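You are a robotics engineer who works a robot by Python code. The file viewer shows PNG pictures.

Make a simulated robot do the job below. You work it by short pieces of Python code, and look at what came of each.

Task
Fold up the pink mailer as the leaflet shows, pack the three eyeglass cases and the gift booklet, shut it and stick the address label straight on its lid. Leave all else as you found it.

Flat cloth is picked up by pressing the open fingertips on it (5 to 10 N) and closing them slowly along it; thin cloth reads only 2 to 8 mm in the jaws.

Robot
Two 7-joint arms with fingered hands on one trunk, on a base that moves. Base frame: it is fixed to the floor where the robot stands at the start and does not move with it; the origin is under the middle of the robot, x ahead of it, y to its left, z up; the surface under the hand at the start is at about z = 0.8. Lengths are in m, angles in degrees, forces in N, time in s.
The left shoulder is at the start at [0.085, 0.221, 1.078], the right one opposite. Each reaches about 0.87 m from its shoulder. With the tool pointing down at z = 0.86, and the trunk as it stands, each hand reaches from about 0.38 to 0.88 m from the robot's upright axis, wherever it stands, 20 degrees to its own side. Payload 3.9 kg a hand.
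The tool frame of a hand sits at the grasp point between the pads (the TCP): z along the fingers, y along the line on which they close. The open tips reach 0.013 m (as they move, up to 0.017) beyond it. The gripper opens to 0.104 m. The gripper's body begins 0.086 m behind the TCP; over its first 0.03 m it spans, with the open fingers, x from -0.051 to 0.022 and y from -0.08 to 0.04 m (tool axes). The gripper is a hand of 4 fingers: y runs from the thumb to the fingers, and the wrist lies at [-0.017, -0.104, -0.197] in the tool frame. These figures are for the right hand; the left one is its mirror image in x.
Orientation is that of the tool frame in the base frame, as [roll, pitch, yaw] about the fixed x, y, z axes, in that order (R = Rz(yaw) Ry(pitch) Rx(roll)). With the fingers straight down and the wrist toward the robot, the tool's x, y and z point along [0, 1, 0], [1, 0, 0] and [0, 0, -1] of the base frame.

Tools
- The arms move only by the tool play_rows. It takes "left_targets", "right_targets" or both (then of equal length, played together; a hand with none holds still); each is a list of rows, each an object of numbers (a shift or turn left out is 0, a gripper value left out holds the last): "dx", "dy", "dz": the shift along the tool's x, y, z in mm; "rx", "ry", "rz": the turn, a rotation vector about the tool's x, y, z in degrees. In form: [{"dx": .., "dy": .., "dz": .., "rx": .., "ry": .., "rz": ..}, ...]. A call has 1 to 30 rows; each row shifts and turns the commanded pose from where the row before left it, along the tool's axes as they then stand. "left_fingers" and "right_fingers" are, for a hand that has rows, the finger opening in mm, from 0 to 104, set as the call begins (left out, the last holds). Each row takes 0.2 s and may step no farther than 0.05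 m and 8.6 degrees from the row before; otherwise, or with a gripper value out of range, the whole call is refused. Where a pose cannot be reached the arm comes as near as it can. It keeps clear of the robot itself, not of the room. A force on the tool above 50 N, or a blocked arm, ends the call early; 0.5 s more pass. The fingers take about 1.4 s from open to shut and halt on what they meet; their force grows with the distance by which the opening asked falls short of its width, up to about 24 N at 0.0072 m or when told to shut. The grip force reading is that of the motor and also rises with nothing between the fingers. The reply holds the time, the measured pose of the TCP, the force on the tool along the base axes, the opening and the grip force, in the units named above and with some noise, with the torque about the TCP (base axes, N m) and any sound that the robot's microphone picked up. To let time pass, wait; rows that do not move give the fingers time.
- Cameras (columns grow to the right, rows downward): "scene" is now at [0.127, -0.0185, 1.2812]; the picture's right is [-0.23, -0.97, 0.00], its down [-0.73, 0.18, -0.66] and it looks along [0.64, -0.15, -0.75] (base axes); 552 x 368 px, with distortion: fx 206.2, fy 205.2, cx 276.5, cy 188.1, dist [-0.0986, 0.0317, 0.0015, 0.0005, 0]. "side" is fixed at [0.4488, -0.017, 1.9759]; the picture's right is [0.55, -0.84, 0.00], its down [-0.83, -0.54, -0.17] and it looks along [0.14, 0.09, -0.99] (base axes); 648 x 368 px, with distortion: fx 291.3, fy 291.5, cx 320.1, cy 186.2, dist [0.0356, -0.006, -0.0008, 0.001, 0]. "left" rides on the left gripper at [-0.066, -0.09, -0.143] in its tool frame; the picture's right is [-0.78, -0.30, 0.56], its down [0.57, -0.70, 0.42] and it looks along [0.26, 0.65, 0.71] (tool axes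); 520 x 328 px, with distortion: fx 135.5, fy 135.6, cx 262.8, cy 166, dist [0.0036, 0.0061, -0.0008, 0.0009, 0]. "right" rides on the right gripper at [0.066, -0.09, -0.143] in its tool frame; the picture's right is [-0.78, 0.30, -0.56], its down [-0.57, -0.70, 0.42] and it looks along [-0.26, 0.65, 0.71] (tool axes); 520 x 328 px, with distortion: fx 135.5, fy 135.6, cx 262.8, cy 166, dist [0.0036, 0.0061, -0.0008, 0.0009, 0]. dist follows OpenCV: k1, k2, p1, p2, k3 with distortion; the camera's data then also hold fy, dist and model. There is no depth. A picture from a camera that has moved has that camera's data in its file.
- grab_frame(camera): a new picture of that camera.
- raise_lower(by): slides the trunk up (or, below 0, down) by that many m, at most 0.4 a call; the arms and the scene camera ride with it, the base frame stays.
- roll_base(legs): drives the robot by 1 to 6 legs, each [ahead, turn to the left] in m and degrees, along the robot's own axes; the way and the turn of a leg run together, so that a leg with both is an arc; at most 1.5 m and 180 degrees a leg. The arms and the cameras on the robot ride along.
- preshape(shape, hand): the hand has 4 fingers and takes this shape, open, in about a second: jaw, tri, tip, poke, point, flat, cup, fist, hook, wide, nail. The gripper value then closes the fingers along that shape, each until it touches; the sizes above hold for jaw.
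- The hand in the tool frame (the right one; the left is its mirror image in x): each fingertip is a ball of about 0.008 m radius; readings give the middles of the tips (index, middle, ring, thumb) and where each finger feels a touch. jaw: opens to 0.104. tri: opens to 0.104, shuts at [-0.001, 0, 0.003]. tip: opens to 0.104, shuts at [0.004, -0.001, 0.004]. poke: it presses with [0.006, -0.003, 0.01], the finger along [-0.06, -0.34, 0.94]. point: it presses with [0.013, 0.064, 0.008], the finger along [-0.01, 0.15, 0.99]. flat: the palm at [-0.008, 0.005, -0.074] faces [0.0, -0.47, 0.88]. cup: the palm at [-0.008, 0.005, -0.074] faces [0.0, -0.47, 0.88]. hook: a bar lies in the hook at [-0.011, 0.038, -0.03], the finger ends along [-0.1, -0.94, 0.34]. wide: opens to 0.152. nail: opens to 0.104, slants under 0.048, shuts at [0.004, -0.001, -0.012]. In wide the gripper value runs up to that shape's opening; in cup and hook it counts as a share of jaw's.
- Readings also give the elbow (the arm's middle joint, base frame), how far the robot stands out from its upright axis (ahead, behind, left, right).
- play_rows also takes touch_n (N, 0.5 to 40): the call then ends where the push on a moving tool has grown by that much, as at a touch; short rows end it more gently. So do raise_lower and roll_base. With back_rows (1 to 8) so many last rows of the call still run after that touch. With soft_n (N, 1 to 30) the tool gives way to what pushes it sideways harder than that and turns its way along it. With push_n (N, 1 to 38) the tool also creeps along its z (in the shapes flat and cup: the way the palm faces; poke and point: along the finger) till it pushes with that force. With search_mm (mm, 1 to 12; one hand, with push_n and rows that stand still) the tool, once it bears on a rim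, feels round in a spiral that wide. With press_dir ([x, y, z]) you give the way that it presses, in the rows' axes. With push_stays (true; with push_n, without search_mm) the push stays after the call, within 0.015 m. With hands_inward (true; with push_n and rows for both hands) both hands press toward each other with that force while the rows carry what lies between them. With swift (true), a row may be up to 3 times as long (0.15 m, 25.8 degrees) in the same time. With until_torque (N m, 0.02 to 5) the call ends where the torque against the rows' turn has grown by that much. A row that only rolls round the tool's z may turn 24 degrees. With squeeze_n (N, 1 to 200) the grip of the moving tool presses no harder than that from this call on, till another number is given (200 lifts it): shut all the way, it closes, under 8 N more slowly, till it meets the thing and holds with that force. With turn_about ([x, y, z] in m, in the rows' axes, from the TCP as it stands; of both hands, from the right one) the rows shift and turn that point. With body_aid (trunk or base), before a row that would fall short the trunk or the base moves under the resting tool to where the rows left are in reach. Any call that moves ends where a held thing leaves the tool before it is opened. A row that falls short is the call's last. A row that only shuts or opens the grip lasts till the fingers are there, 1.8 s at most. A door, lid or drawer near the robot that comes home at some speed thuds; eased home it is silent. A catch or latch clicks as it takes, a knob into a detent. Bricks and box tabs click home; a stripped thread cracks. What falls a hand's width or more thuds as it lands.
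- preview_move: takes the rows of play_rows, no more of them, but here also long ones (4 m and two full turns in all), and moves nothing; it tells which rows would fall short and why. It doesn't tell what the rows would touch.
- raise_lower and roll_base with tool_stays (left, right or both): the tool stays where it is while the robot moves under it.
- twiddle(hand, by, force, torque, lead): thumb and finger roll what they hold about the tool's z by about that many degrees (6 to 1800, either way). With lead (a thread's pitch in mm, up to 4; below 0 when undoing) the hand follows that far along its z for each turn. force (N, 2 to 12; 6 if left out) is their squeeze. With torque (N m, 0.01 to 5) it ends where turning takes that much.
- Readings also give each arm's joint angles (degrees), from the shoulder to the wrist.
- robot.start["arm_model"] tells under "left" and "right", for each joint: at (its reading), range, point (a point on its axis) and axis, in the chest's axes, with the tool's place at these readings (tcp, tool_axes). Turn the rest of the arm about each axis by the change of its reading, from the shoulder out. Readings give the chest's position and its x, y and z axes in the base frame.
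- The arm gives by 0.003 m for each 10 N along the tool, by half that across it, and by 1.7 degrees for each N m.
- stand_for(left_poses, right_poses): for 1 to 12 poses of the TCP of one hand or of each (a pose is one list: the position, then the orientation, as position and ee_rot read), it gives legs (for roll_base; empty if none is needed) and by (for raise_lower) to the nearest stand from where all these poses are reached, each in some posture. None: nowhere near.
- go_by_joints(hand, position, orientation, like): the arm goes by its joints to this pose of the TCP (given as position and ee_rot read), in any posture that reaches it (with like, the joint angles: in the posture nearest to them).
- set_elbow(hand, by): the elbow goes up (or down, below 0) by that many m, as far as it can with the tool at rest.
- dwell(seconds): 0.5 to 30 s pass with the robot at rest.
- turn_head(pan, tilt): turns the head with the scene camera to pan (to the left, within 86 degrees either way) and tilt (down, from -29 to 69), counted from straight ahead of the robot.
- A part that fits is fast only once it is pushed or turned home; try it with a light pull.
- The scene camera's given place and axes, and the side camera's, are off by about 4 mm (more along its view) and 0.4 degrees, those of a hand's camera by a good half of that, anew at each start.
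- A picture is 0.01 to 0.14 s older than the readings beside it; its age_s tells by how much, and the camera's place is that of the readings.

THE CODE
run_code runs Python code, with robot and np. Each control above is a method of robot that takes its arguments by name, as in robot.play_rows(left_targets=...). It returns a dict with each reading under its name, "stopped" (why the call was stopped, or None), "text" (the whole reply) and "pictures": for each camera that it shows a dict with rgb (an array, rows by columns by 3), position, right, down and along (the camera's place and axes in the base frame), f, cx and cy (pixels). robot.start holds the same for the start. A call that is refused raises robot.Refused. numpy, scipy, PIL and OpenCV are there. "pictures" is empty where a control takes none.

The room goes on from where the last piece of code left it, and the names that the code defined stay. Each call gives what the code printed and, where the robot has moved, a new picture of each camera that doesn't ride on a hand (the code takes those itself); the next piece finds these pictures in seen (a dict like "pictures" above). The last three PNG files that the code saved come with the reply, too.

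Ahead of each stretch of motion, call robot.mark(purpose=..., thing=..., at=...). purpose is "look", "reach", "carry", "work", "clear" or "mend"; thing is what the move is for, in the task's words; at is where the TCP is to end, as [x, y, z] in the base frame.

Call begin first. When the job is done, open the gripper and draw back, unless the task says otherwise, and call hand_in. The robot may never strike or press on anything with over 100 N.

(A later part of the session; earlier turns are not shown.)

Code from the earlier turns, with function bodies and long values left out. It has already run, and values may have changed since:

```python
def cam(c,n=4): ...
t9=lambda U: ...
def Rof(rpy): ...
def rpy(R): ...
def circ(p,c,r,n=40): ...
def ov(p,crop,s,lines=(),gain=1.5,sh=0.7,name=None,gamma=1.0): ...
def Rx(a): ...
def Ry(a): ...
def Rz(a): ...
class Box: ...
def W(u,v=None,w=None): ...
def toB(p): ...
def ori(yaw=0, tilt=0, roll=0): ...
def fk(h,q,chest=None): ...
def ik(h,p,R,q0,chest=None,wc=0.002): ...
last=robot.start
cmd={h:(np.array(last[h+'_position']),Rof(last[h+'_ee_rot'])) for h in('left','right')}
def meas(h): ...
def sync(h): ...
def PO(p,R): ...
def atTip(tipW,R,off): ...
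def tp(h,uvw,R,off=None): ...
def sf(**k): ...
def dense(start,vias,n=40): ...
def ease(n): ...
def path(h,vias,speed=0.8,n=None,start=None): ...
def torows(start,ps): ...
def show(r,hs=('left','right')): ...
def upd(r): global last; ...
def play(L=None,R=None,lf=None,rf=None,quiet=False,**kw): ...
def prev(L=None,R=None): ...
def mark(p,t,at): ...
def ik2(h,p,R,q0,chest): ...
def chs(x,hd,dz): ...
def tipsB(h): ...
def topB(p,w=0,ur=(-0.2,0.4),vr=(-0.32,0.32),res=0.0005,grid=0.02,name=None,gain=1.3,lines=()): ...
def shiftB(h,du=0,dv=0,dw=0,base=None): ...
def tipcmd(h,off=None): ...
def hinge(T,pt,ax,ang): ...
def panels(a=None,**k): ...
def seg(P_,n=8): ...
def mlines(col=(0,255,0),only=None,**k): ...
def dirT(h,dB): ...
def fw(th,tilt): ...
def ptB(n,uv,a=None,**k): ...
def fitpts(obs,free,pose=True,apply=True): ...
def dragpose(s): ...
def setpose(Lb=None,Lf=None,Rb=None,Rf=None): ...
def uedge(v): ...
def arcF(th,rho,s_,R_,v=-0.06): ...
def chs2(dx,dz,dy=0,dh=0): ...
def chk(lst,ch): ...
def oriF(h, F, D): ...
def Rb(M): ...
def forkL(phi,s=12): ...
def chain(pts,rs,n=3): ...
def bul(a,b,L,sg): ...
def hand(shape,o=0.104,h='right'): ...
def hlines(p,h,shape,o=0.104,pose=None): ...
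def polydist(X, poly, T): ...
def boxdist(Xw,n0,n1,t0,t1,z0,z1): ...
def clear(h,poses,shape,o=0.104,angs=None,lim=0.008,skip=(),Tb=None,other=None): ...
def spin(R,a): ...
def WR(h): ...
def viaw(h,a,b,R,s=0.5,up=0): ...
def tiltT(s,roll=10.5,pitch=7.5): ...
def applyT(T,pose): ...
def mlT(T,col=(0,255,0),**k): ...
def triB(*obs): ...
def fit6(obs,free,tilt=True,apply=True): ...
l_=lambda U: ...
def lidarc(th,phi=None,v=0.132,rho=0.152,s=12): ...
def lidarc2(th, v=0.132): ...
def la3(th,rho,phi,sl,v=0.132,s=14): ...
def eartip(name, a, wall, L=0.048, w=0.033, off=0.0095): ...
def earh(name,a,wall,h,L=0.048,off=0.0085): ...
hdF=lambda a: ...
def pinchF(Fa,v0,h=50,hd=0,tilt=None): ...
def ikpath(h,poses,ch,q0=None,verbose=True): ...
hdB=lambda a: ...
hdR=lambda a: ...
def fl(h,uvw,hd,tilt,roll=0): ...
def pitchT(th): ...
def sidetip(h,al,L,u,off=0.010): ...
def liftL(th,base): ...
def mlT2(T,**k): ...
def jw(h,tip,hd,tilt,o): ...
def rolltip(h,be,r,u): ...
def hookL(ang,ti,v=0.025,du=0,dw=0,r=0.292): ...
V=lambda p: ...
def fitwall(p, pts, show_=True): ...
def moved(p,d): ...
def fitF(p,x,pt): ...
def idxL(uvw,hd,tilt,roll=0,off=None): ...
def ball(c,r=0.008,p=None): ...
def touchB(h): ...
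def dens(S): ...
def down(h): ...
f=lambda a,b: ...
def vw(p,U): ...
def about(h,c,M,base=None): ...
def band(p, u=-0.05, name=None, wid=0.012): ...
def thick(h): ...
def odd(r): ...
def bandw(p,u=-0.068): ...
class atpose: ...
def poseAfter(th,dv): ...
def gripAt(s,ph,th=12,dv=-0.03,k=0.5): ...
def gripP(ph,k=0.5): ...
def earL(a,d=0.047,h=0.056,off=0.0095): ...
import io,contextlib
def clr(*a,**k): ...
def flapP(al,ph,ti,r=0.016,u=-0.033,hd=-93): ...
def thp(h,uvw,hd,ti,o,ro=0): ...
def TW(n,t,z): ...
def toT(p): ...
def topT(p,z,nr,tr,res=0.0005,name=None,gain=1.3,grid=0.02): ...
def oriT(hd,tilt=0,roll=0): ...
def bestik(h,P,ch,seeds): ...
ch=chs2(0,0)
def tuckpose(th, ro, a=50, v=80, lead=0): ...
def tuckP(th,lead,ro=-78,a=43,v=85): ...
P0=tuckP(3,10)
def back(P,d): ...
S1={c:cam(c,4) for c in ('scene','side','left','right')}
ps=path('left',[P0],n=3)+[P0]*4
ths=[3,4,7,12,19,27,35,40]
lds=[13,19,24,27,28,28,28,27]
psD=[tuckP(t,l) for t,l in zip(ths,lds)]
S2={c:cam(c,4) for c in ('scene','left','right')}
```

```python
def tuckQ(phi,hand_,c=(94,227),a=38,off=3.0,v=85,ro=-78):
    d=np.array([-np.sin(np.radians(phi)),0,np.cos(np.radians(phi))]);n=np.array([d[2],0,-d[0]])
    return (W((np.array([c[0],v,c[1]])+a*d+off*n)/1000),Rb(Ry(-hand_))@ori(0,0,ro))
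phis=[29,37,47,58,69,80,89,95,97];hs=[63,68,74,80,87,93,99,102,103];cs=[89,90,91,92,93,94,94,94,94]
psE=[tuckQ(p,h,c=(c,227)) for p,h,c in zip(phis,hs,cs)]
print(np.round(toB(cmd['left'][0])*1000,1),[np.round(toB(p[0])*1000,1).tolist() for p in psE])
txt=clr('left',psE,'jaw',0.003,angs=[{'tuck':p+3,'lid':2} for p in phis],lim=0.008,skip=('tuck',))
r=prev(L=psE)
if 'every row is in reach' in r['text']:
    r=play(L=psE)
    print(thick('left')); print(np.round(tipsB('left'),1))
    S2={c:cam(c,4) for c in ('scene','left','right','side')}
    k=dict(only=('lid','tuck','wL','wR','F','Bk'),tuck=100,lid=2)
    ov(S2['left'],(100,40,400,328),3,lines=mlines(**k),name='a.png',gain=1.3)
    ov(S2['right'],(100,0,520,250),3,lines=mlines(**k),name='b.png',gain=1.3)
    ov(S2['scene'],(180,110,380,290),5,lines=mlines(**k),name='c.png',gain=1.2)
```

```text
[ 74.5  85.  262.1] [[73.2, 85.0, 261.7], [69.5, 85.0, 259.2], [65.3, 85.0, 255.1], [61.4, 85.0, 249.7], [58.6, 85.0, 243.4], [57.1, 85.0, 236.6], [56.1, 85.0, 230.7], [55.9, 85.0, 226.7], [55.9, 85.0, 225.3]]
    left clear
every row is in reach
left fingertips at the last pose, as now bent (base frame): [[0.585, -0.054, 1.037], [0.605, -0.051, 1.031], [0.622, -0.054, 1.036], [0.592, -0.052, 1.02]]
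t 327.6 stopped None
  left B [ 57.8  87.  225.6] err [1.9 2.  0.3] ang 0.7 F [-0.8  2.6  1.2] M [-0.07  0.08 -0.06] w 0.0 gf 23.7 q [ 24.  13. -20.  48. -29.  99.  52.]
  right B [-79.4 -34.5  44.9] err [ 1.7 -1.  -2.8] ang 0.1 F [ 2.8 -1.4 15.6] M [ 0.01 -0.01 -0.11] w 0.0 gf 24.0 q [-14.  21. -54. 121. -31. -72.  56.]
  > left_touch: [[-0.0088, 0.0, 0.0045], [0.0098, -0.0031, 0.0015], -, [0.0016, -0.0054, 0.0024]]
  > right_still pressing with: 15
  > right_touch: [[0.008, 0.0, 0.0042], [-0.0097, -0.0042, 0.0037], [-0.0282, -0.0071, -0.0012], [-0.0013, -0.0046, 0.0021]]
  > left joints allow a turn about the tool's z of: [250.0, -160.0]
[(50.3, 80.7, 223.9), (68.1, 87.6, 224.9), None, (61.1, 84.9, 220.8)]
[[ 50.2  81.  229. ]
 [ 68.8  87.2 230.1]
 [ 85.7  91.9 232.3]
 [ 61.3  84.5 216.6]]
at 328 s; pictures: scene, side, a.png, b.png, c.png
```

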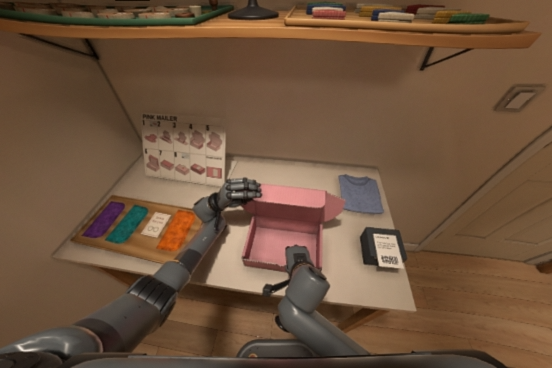

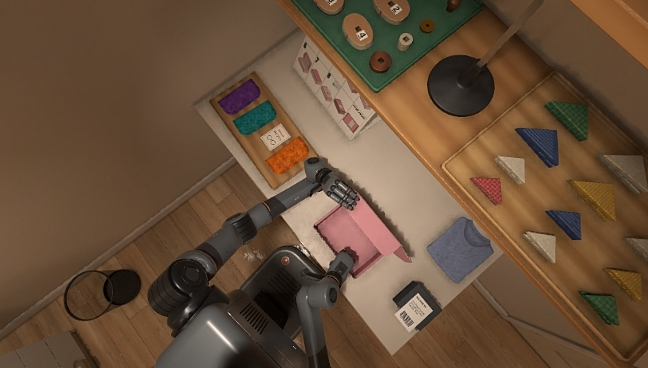

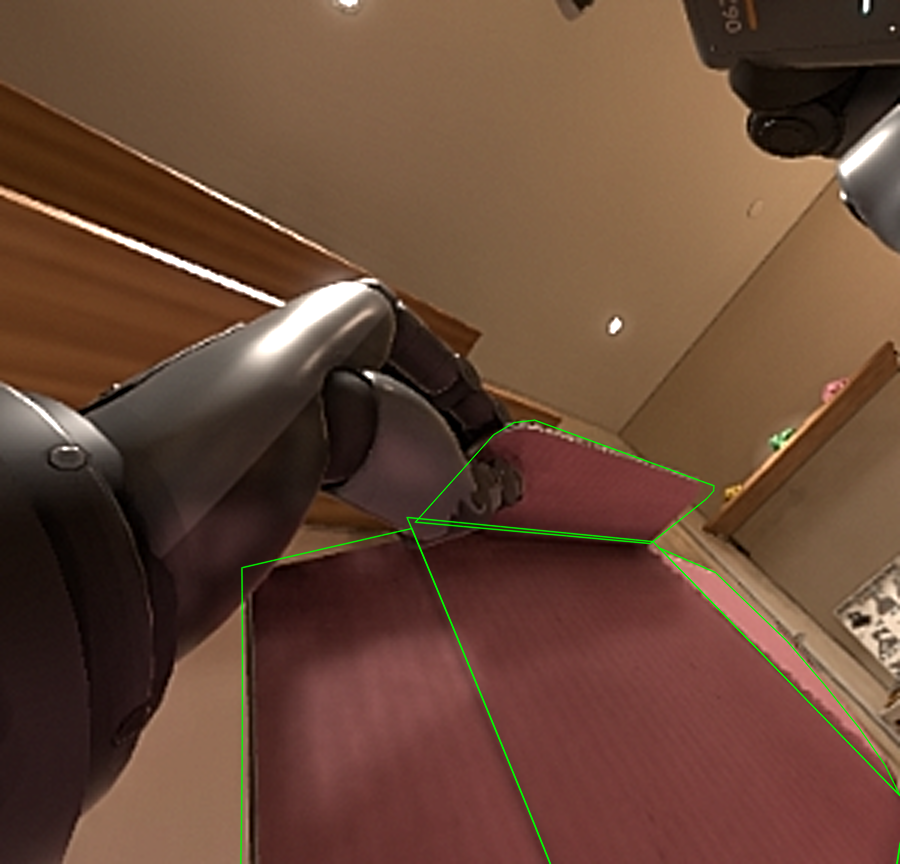

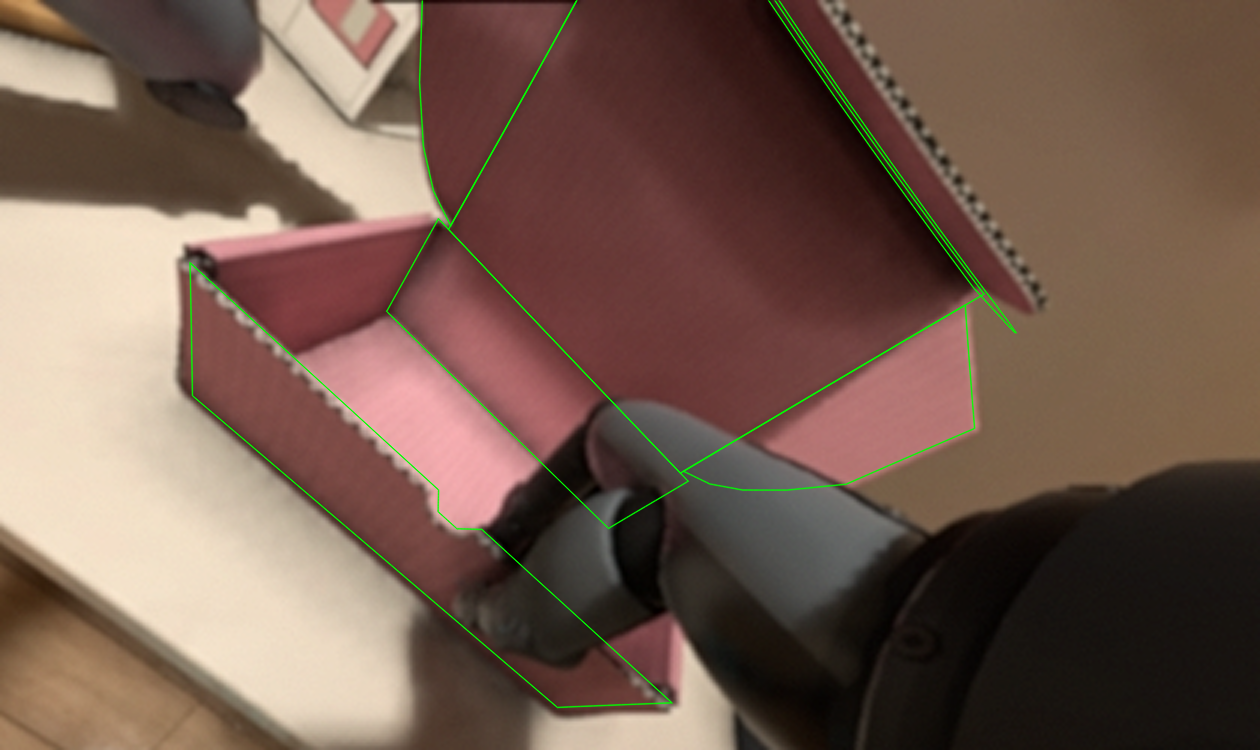

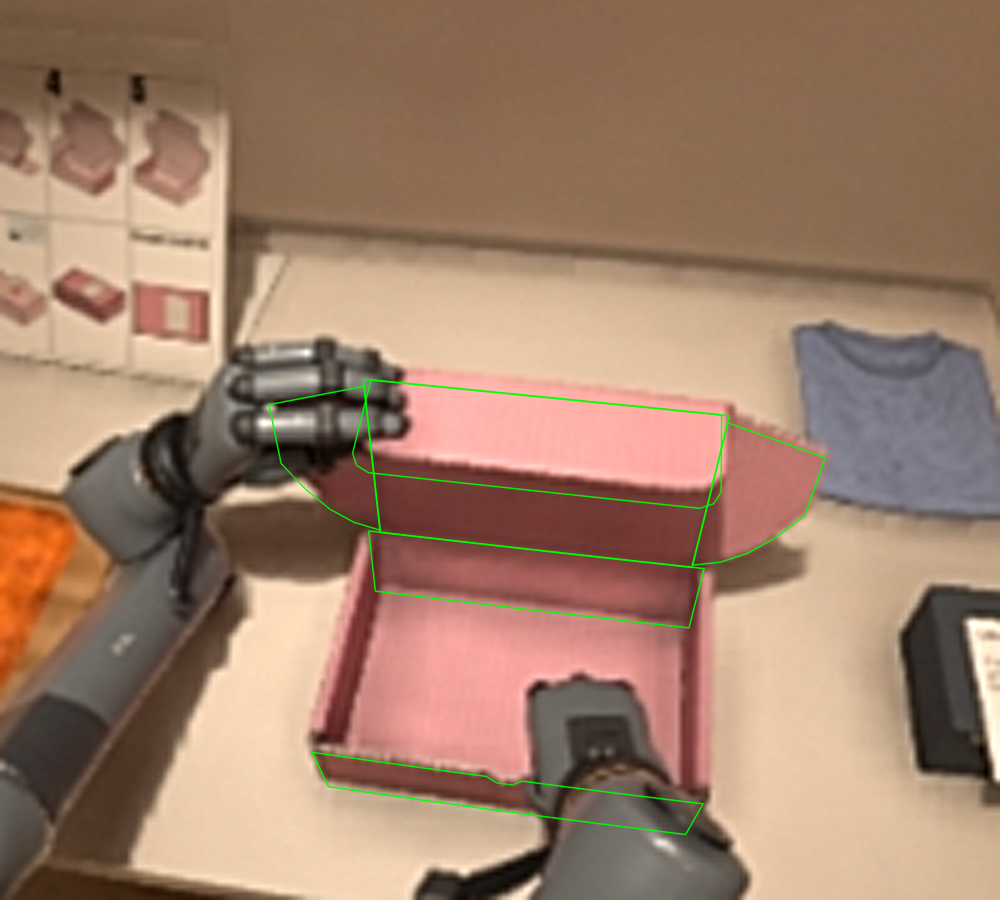

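```python
def wingP(h,psi,r=50,s=75,el=85.5,o=104,gap=0,ha=8,ro=78,hg=(85.3,72.0),hd=0):
    sg=1 if h=='left' else -1
    e=np.array([np.cos(np.radians(el)),0,np.sin(np.radians(el))]);nl=np.array([-e[2],0,e[0]]);vv=np.array([0,sg,0.])
    C=np.array([hg[0],0,hg[1]])+s*e+111.5*vv
    c_,s_=np.cos(np.radians(psi)),np.sin(np.radians(psi))
    tip=C+r*(vv*c_+nl*s_)+(10+gap)*(vv*s_-nl*c_)
    R=Rb(Rz(hd)@Ry(-ha))@ori(0,0,-sg*ro)
    return tp(h,tip/1000,R,np.array([0,-(o/2+8)/1000,0.002]))
Wst=wingP('left',0,gap=14)
print(np.round(toB(Wst[0])*1000))
rel=[tuckQ(85,92,v=88),tuckQ(62,68,v=112,off=5),(W(0.098,0.152,0.258),Rb(Ry(-38))@ori(0,0,-78)),(W(0.160,0.166,0.245),Rb(Ry(-14))@ori(0,0,-78)),(W(0.176,0.165,0.20),Rb(Ry(-8))@ori(0,0,-78)),Wst]
psF=[cmd['left']]+path('left',rel,speed=0.85)
print(len(psF))
for i,p in enumerate(psF): print(i,np.round(toB(p[0])*1000))
oo=[min(0.104,0.015*(i+0.5)) for i in range(len(psF))]
for i,p in enumerate(psF):
    s_=io.StringIO()
    with contextlib.redirect_stdout(s_): t=clr('left',[p],'jaw',oo[i],angs={'tuck':50,'lid':0},lim=0.012,skip=('tuck',) if i<6 else ())
    if 'clear' not in t: print(i,t)
r=prev(L=psF)
psis=[0,10,22,36,50,64,78,92,106,120,132]
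psG=[wingP('left',p) for p in psis]
clr('left',psG,'jaw',0.104,angs=[{'tuck':50,'lid':0,'wL':p} for p in psis],lim=0.012)
o=ikpath('left',psF[::3]+psG[::2],ch)
```

```text
[174. 163. 154.]
17
0 [ 56.  85. 225.]
1 [ 56.  85. 227.]
2 [ 56.  87. 231.]
3 [ 57.  91. 237.]
4 [ 58.  98. 242.]
5 [ 61. 107. 247.]
6 [ 65. 116. 251.]
7 [ 71. 127. 254.]
8 [ 79. 139. 256.]
9 [ 91. 149. 258.]
10 [105. 154. 258.]
11 [125. 159. 256.]
12 [146. 164. 251.]
13 [164. 166. 240.]
14 [176. 165. 196.]
15 [176. 164. 167.]
16 [174. 163. 154.]
every row is in reach
left fingertips at the last pose, as now bent (base frame): [[0.733, -0.018, 0.964], [0.734, -0.013, 0.947], [0.736, -0.009, 0.929], [0.721, -0.011, 0.955]]
    left ('thumb', 'wL') ((0, -2), '..', (0, -2), '..', (10, 1))
    0 [ 39.  37. -74.  60.  21.  94.  29.] 0.0
    1 [ 25.  36. -51.  69.   7.  79.  51.] 0.0
    2 [ 21.  46. -49.  83.  13.  62.  68.] 0.0
    3 [ 28.  59. -59.  91.  27.  49.  80.] 0.0
    4 [ 45.  62. -75.  85.  35.  41. 100.] 0.0
    5 [ 48.  50. -84.  65.  32.  45. 113.] 0.0
    6 [ 46.  51. -83.  67.  31.  44. 111.] 0.0
    7 [ 44.  55. -82.  74.  32.  43. 108.] 0.0
    8 [ 41.  58. -80.  81.  34.  39. 104.] 0.0
    9 [ 39.  59. -78.  87.  36.  36. 100.] 0.0
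    10 [ 38.  58. -77.  91.  38.  32.  97.] 0.0
    11 [ 39.  55. -77.  91.  40.  29.  94.] 0.0
at 328 s; pictures: scene, side
```

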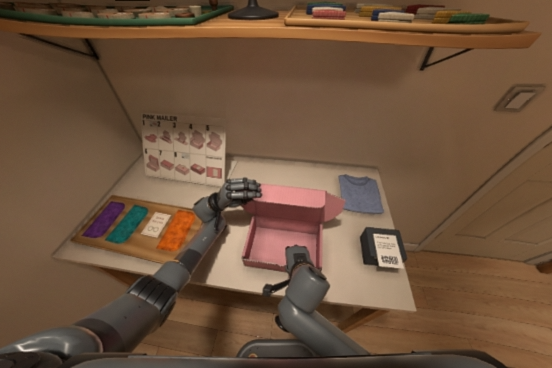

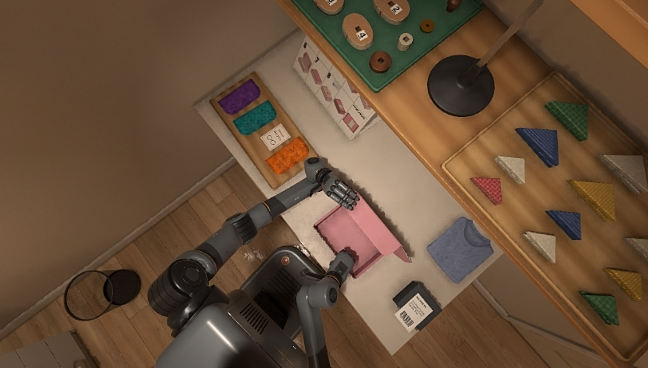

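```python
mark('reach','left wing of the mailer lid',Wst[0])
r=play(L=psF,lf=104)
S3={c:cam(c,4) for c in ('scene','left','right','side')}
k=dict(only=('lid','tuck','wL','wR','F','Bk'),tuck=50,lid=0)
ov(S3['left'],(100,40,460,328),3,lines=mlines(**k),name='a.png',gain=1.3)
ov(S3['right'],(100,0,520,250),3,lines=mlines(**k),name='b.png',gain=1.3)
ov(S3['scene'],(180,110,380,290),5,lines=mlines(**k),name='c.png',gain=1.2)
```

```text
t 333.0 stopped None
  left B [176.2 162.1 153.5] err [ 1.8 -1.4 -0.1] ang 0.5 F [ 0.4  0.  -0.6] M [0.   0.02 0.01] w 0.1011 gf 0.0 q [ 31.  31. -36.  47. -28.  52. 138.]
  right B [-80.3 -34.1  45.9] err [ 0.8 -0.6 -1.8] ang 0.1 F [ 1.9 -0.9 15.1] M [ 0.02 -0.   -0.11] w 0.0 gf 23.6 q [-14.  21. -54. 121. -31. -72.  56.]
  > right_still pressing with: 15
  > right_touch: [[0.0081, -0.0007, 0.0048], [-0.0105, -0.0042, 0.0029], [-0.0274, -0.0069, -0.0017], [-0.0015, -0.0052, 0.0014]]
  > left joints allow a turn about the tool's z of: [20.0, -30.0]
at 333 s; pictures: scene, side, a.png, b.png, c.png
```

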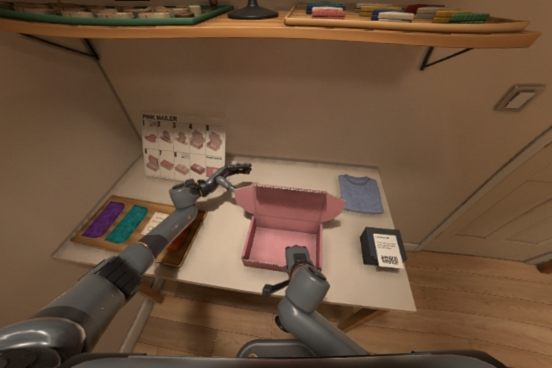

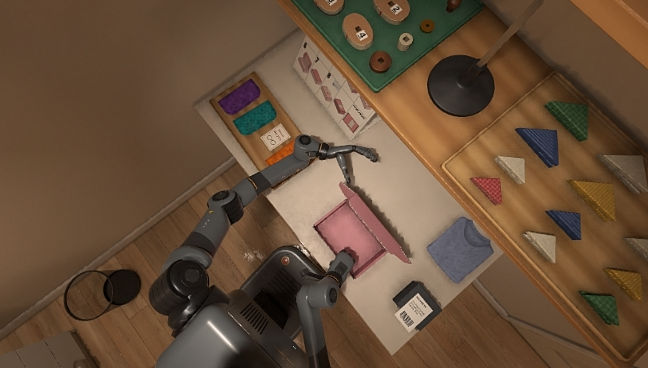

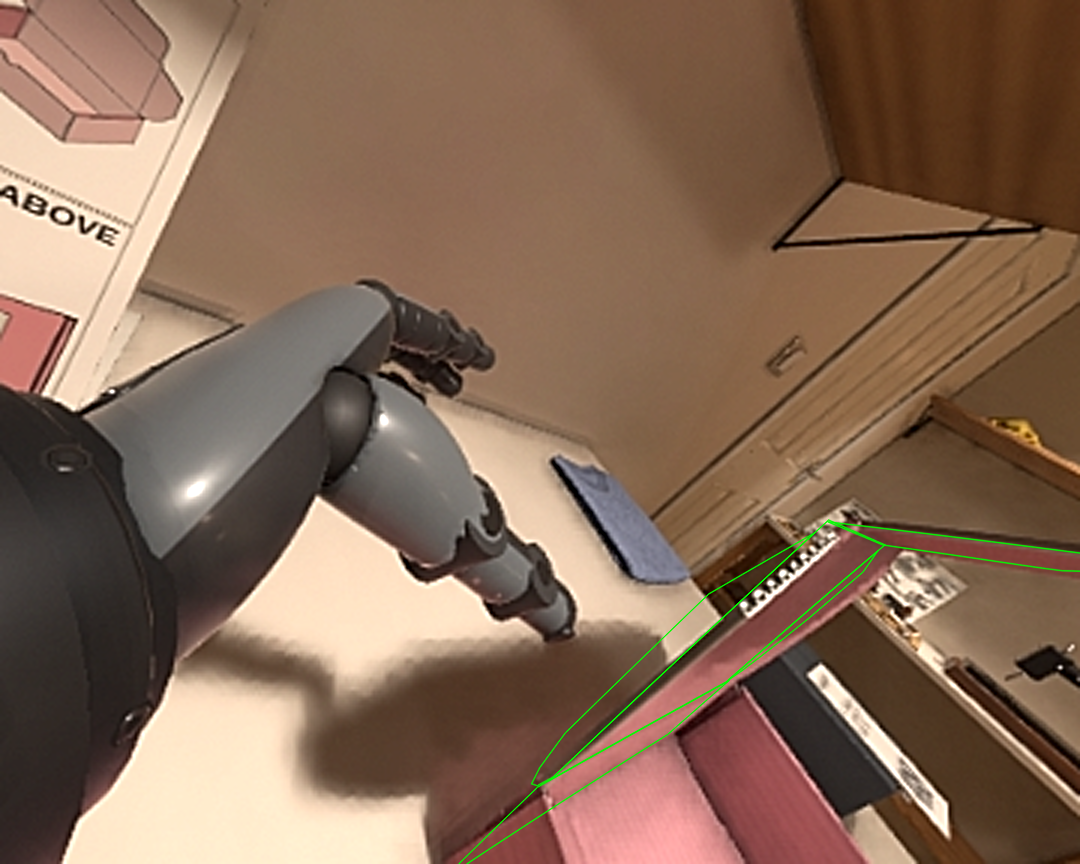

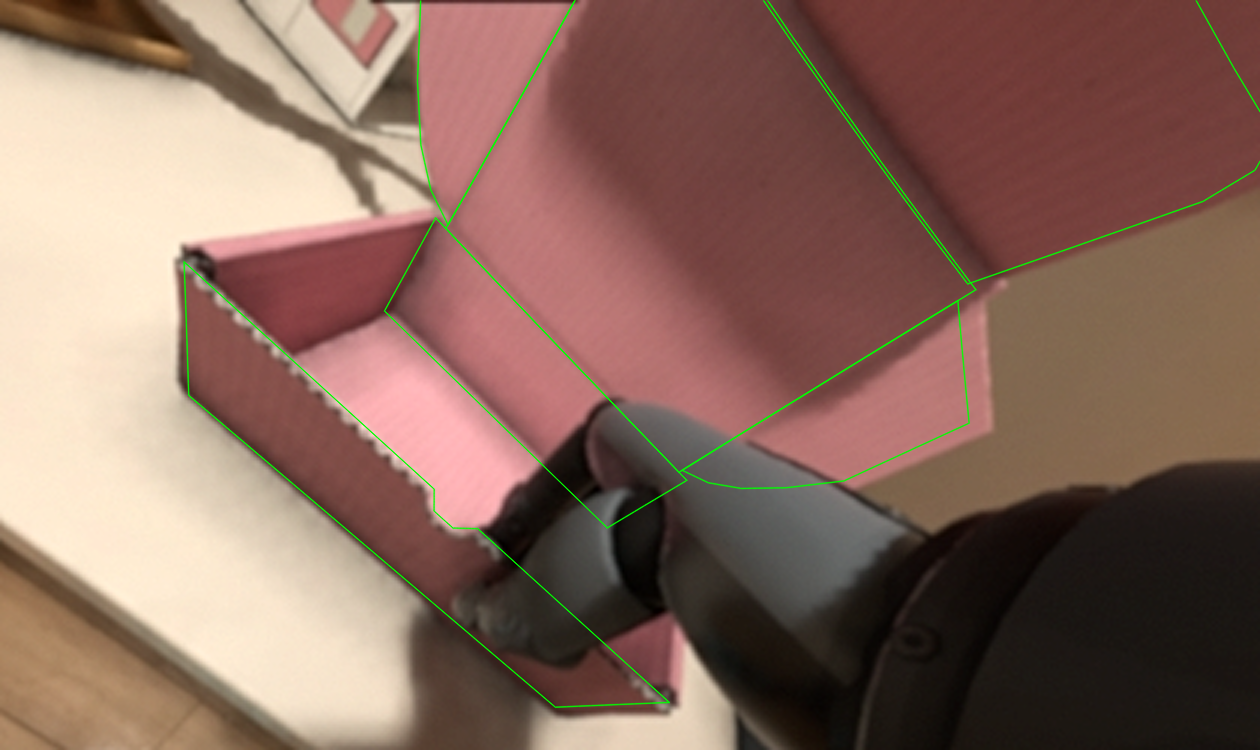

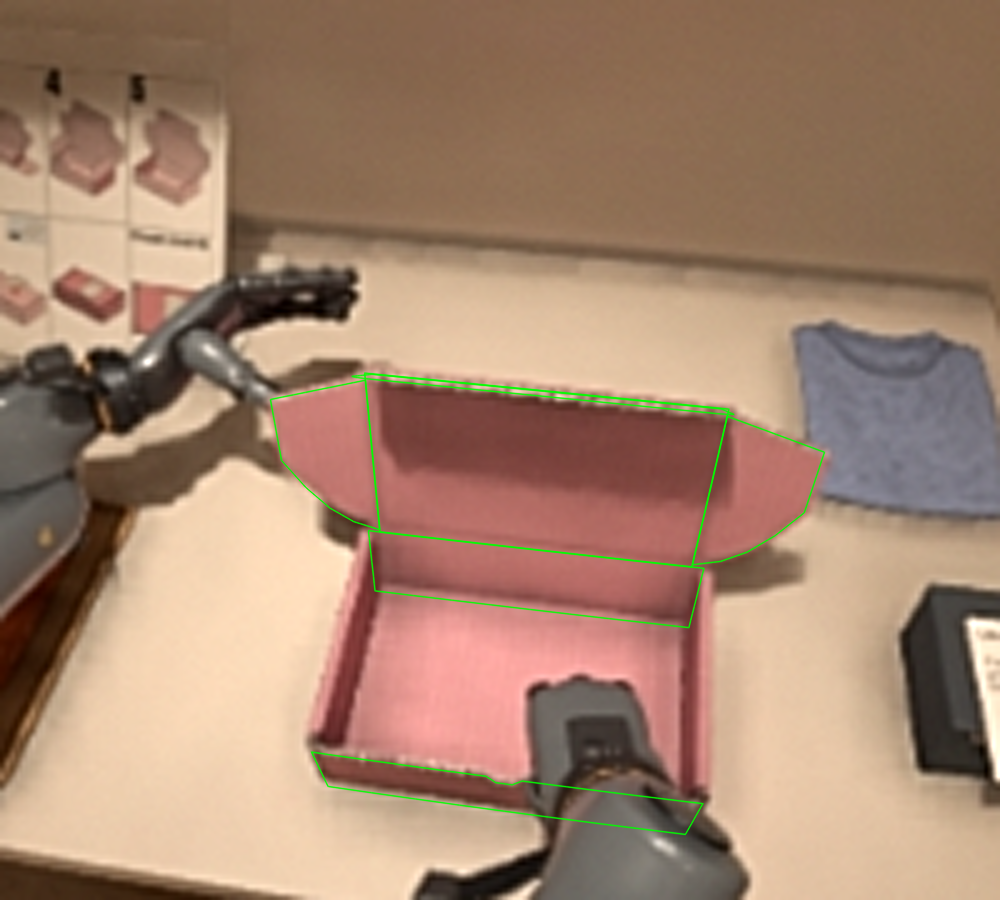

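```python
print(np.round(tipsB('left'),1))
psis=[4,13,25,39,54,69,84,99,113,125,134]
rs=[54,54,54,54,53,52,51,50,50,50,50];ss=[71,69,68,68,69,70,72,73,74,75,75]
psG=[wingP('left',p,r=r_,s=s_,el=86.5,o=101) for p,r_,s_ in zip(psis,rs,ss)]
txt=clr('left',psG,'jaw',0.101,angs=[{'tuck':50,'lid':1,'wL':p} for p in psis],lim=0.012,skip=('wL',))
mark('work','left wing of the mailer lid',W(0.092,0.075,0.15))
r=play(L=psG)
print(thick('left')); print(np.round(tipsB('left'),1))
S3={c:cam(c,4) for c in ('scene','left','right')}
k=dict(only=('lid','tuck','wL','wR','F','Bk'),tuck=50,lid=0,wL=134)
ov(S3['left'],(100,40,460,328),3,lines=mlines(**k),name='a.png',gain=1.3)
ov(S3['scene'],(180,110,380,290),5,lines=mlines(**k),name='c.png',gain=1.2)
```

```text
[[232.3 156.2 173.8]
 [236.7 160.8 151.3]
 [240.6 169.2 128.5]
 [116.5 161.  144.4]]
    left clear
t 335.7 stopped None
  left B [106.5  86.1 158.3] err [1.6 0.2 0.3] ang 0.6 F [-1.1  1.4 -1.5] M [ 0.02 -0.   -0.08] w 0.092 gf 0.0 q [ 16.  33. -36.  75. -35.  37. 142.]
  right B [-80.2 -33.8  45.8] err [ 0.9 -0.3 -1.9] ang 0.2 F [ 1.2 -2.1 14.3] M [ 0.01  0.06 -0.11] w 0.0 gf 23.8 q [-14.  21. -54. 121. -31. -72.  56.]
  > left_touch: [-, -, -, [-0.0023, -0.0546, 0.0066]]
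  > right_still pressing with: 15
  > right_touch: [[0.0076, -0.0015, 0.0046], [-0.0101, -0.0036, 0.0041], [-0.0281, -0.0084, -0.0005], [-0.0006, -0.0069, 0.002]]
  > left joints allow a turn about the tool's z of: [60.0, -70.0]
[None, None, None, (52.3, 79.5, 151.1)]
[[162.5  80.  178.6]
 [167.   84.6 156.2]
 [170.9  93.1 133.4]
 [ 49.3  84.  151.9]]
at 336 s; pictures: scene, side, a.png, c.png
```

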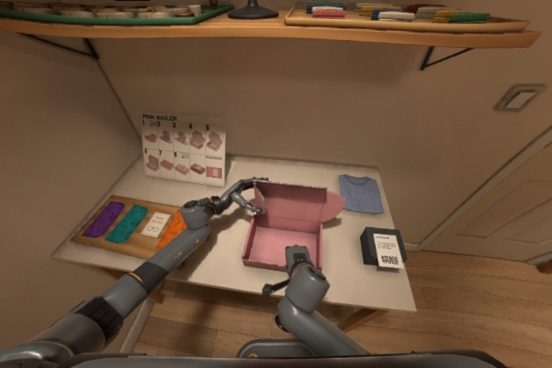

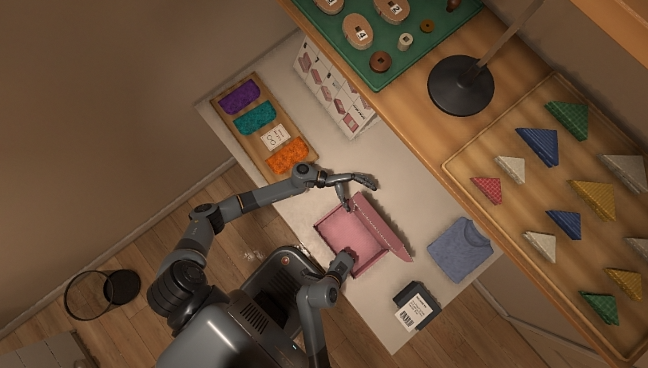

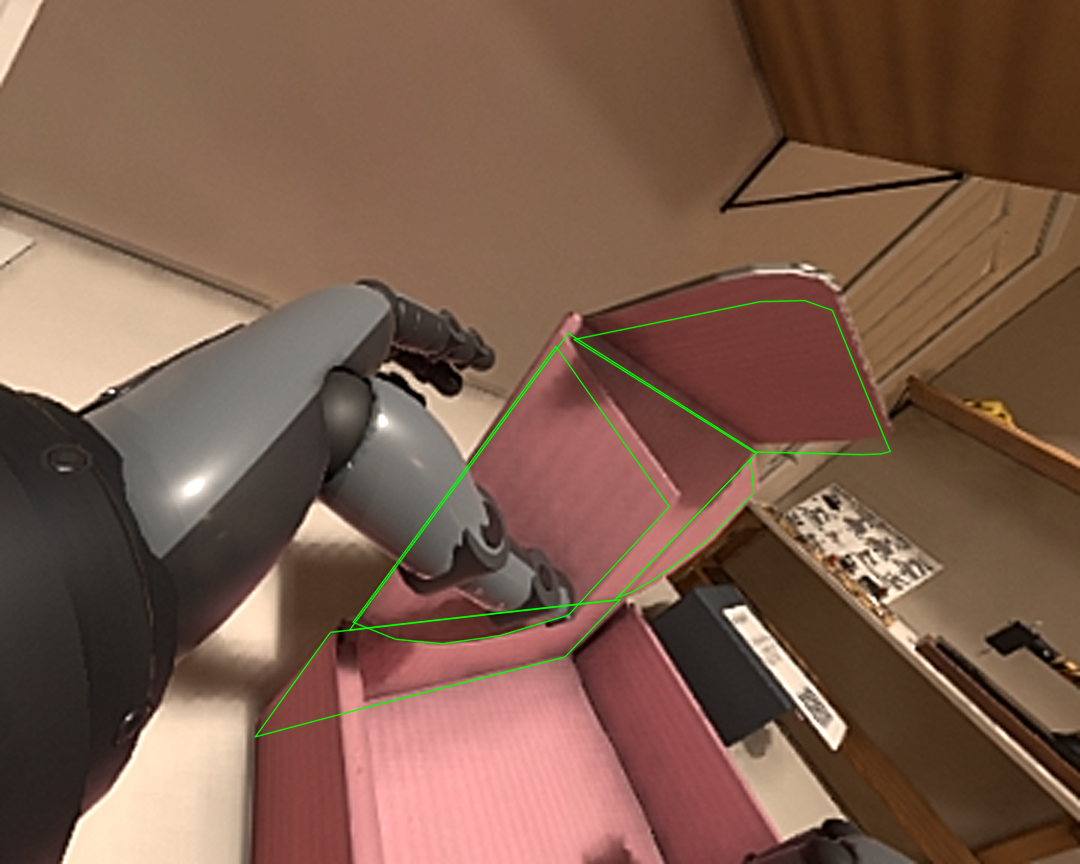

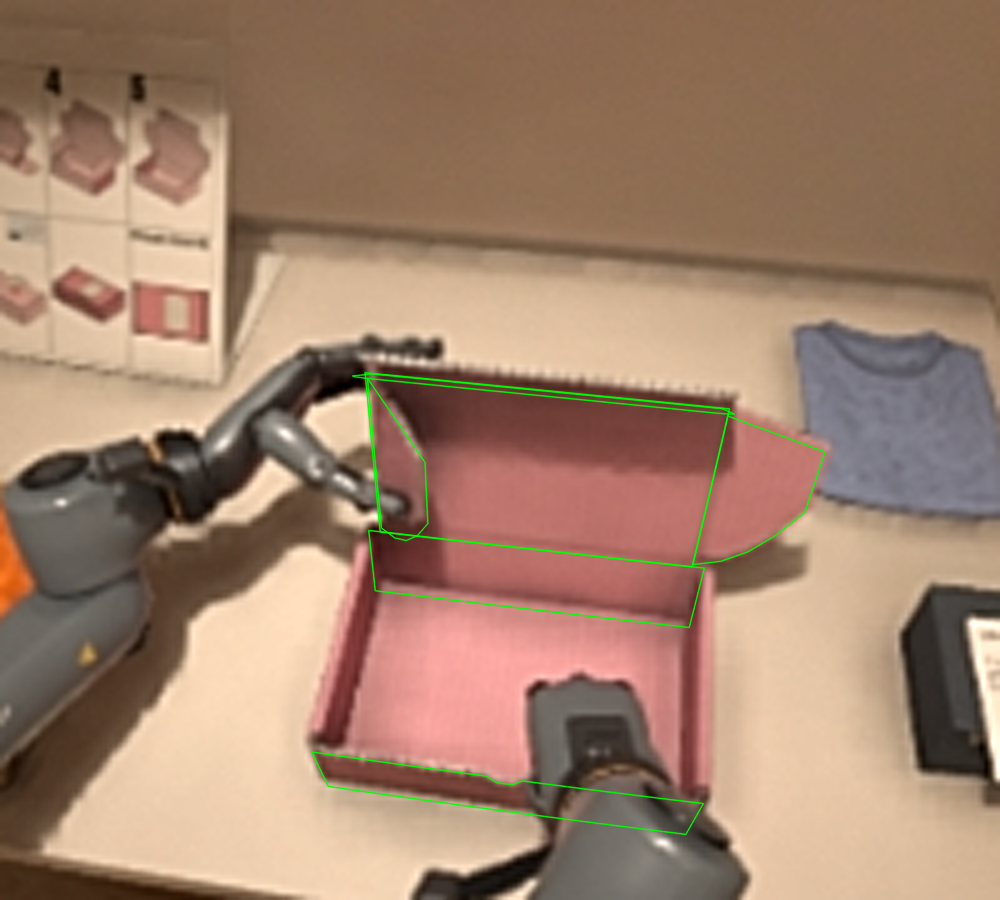

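```python
Wsq=(W(0.0925,0.078,0.153),cmd['left'][1])
ps=path('left',[Wsq],n=6)+[Wsq]*5
r=play(L=ps,lf=0,squeeze_n=14)
print(thick('left')); print(np.round(tipsB('left'),1))
S3={c:cam(c,4) for c in ('scene','left','right')}
k=dict(only=('lid','tuck','wL','wR','F','Bk'),tuck=50,lid=0,wL=175)
ov(S3['left'],(100,40,460,328),3,lines=mlines(**k),name='a.png',gain=1.3)
ov(S3['scene'],(180,110,380,290),5,lines=mlines(**k),name='c.png',gain=1.2)
```

```text
t 340.9 stopped None
  left B [ 95.4  79.4 154.3] err [2.9 1.4 1.3] ang 0.5 F [-0.5  1.4 -0.5] M [ 0.03  0.03 -0.05] w 0.0546 gf 0.0 q [ 14.  33. -36.  78. -35.  36. 141.]
  right B [-79.1 -34.6  44.6] err [ 2.  -1.1 -3.1] ang 0.1 F [ 2.9 -1.4 14.3] M [-0.03 -0.01 -0.06] w 0.0 gf 24.0 q [-14.  21. -54. 121. -31. -72.  56.]
  > left_mean force: [0.05, 1.15, 0.35]
  > left_touch: [-, -, -, [0.0, -0.0478, 0.0087]]
  > right_mean force: [2.29, -2.24, 14.31]
  > right_still pressing with: 15
  > right_touch: [[0.0076, -0.0009, 0.0048], [-0.0095, -0.0041, 0.0045], [-0.0279, -0.0071, -0.0018], [-0.0011, -0.0061, 0.0015]]
  > left joints allow a turn about the tool's z of: [70.0, -70.0]
[None, None, None, (48.4, 71.1, 145.5)]
[[112.2  73.6 163.4]
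 [119.4  77.5 145.4]
 [119.9  86.  126.4]
 [ 43.4  77.  146. ]]
at 341 s; pictures: scene, side, a.png, c.png
```

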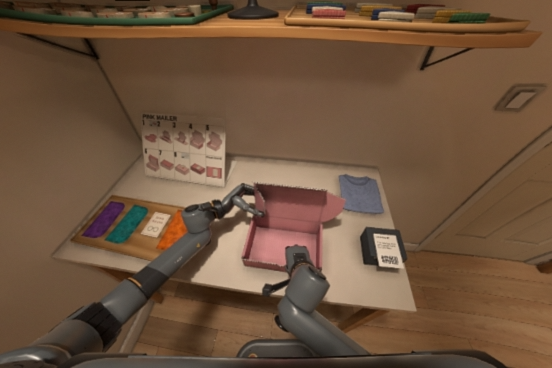

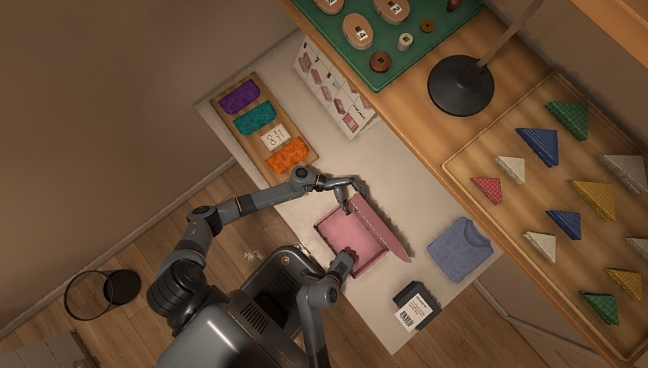

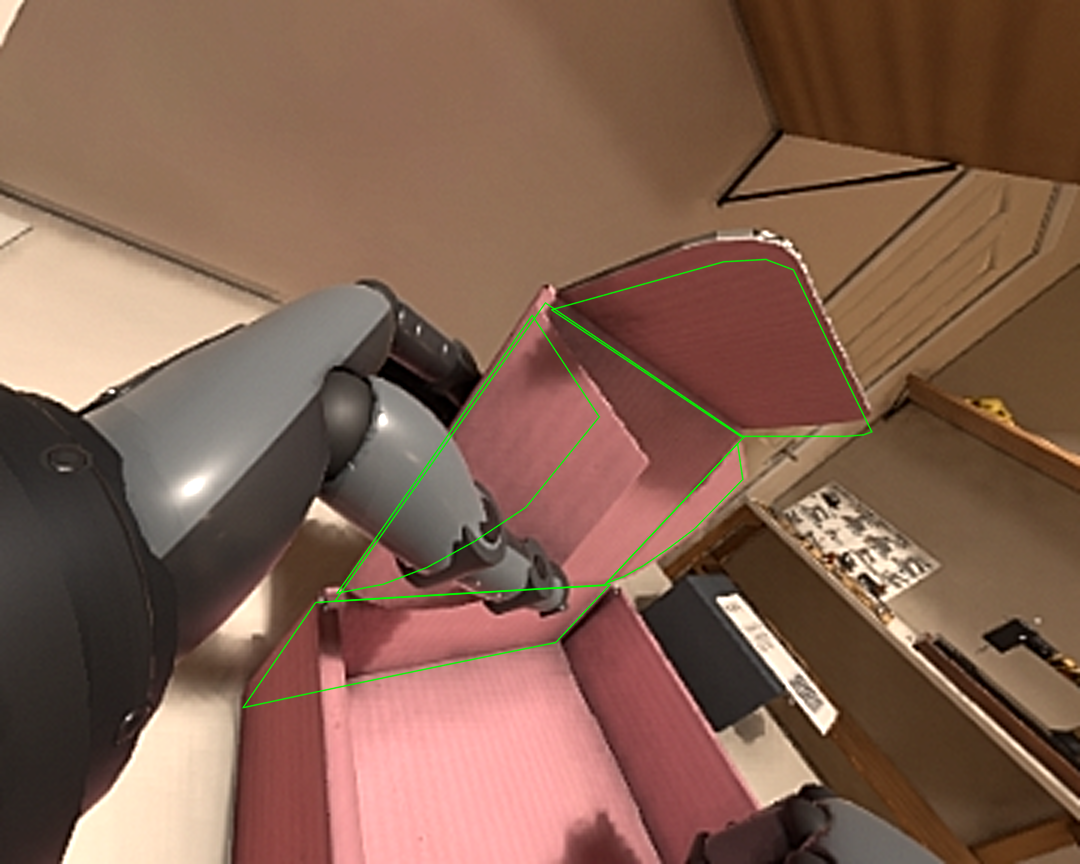

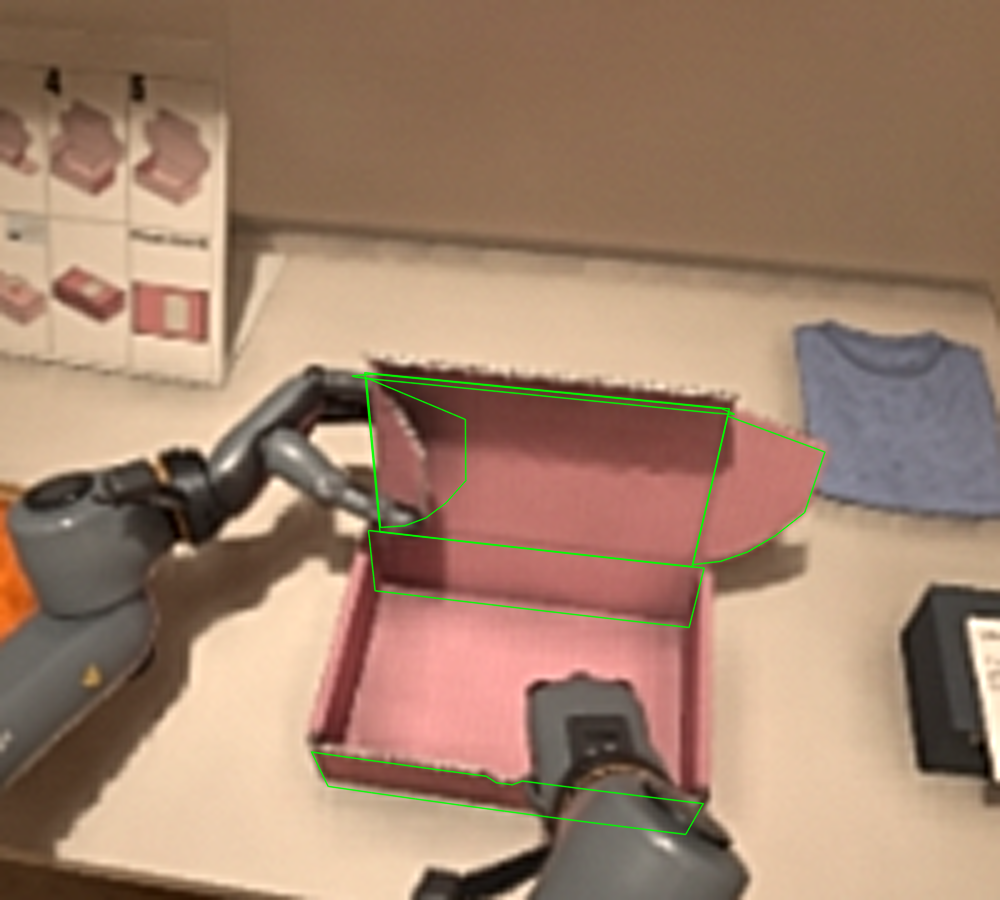

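```python
g=robot.grab_frame(camera='left')
print([k for k in g.keys()][:40])
if 'left_fingertips' in g:
    upd(g); print(np.round(tipsB('left'),1),last['left_grip_width'],thick('left'))
```

```text
['stopped', 'text', 'taken', 'pictures']
at 341 s; pictures: none, as the robot has not moved
```

```python
t0=tipsB('left')[3]; c0=toB(cmd['left'][0])*1000
tt=[(47,78),(54,78),(62,75.5),(70,72),(76,69.5),(79.5,68),(79.5,68),(79.5,68)]
ps=[(W((c0+np.array([a-t0[0],b-t0[1],min(6,1.5*(i+1))]))/1000),cmd['left'][1]) for i,(a,b) in enumerate(tt)]
r=play(L=ps)
print(thick('left')); print(np.round(tipsB('left'),1))
S3={c:cam(c,4) for c in ('scene','left','right')}
k=dict(only=('lid','tuck','wL','wR','F','Bk'),tuck=45,lid=-1,wL=175)
ov(S3['left'],(100,40,460,328),3,lines=mlines(**k),name='a.png',gain=1.3)
ov(S3['scene'],(180,110,380,290),5,lines=mlines(**k),name='c.png',gain=1.2)
```

```text
t 343.6 stopped None
  left B [130.4  68.4 158.3] err [ 1.7 -0.7 -0.7] ang 0.6 F [-2.3 -0.4 -0.5] M [0.02 0.01 0.01] w 0.0437 gf 9.8 q [ 20.  30. -37.  71. -34.  36. 142.]
  right B [-79.1 -34.6  44.6] err [ 2.  -1.1 -3.1] ang 0.1 F [ 3.7 -1.1 14.1] M [-0.03  0.03 -0.06] w 0.0 gf 23.3 q [-14.  21. -54. 121. -31. -72.  56.]
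  > left_mean force: [-1.59, 0.91, -0.76]
  > left_touch: [-, -, -, [0.0016, -0.0366, 0.0055]]
  > right_mean force: [2.56, -2.07, 14.09]
  > right_still pressing with: 15
  > right_touch: [[0.0079, -0.0014, 0.0049], [-0.0099, -0.0037, 0.0039], [-0.0271, -0.0068, -0.0014], [-0.0014, -0.0058, 0.0022]]
  > left joints allow a turn about the tool's z of: [50.0, -20.0]
[None, None, None, (94.5, 63.4, 150.2)]
[[133.2  65.6 165.7]
 [138.3  68.3 148.1]
 [138.8  74.8 129.6]
 [ 87.9  64.9 150.1]]
at 344 s; pictures: scene, side, a.png, c.png
```

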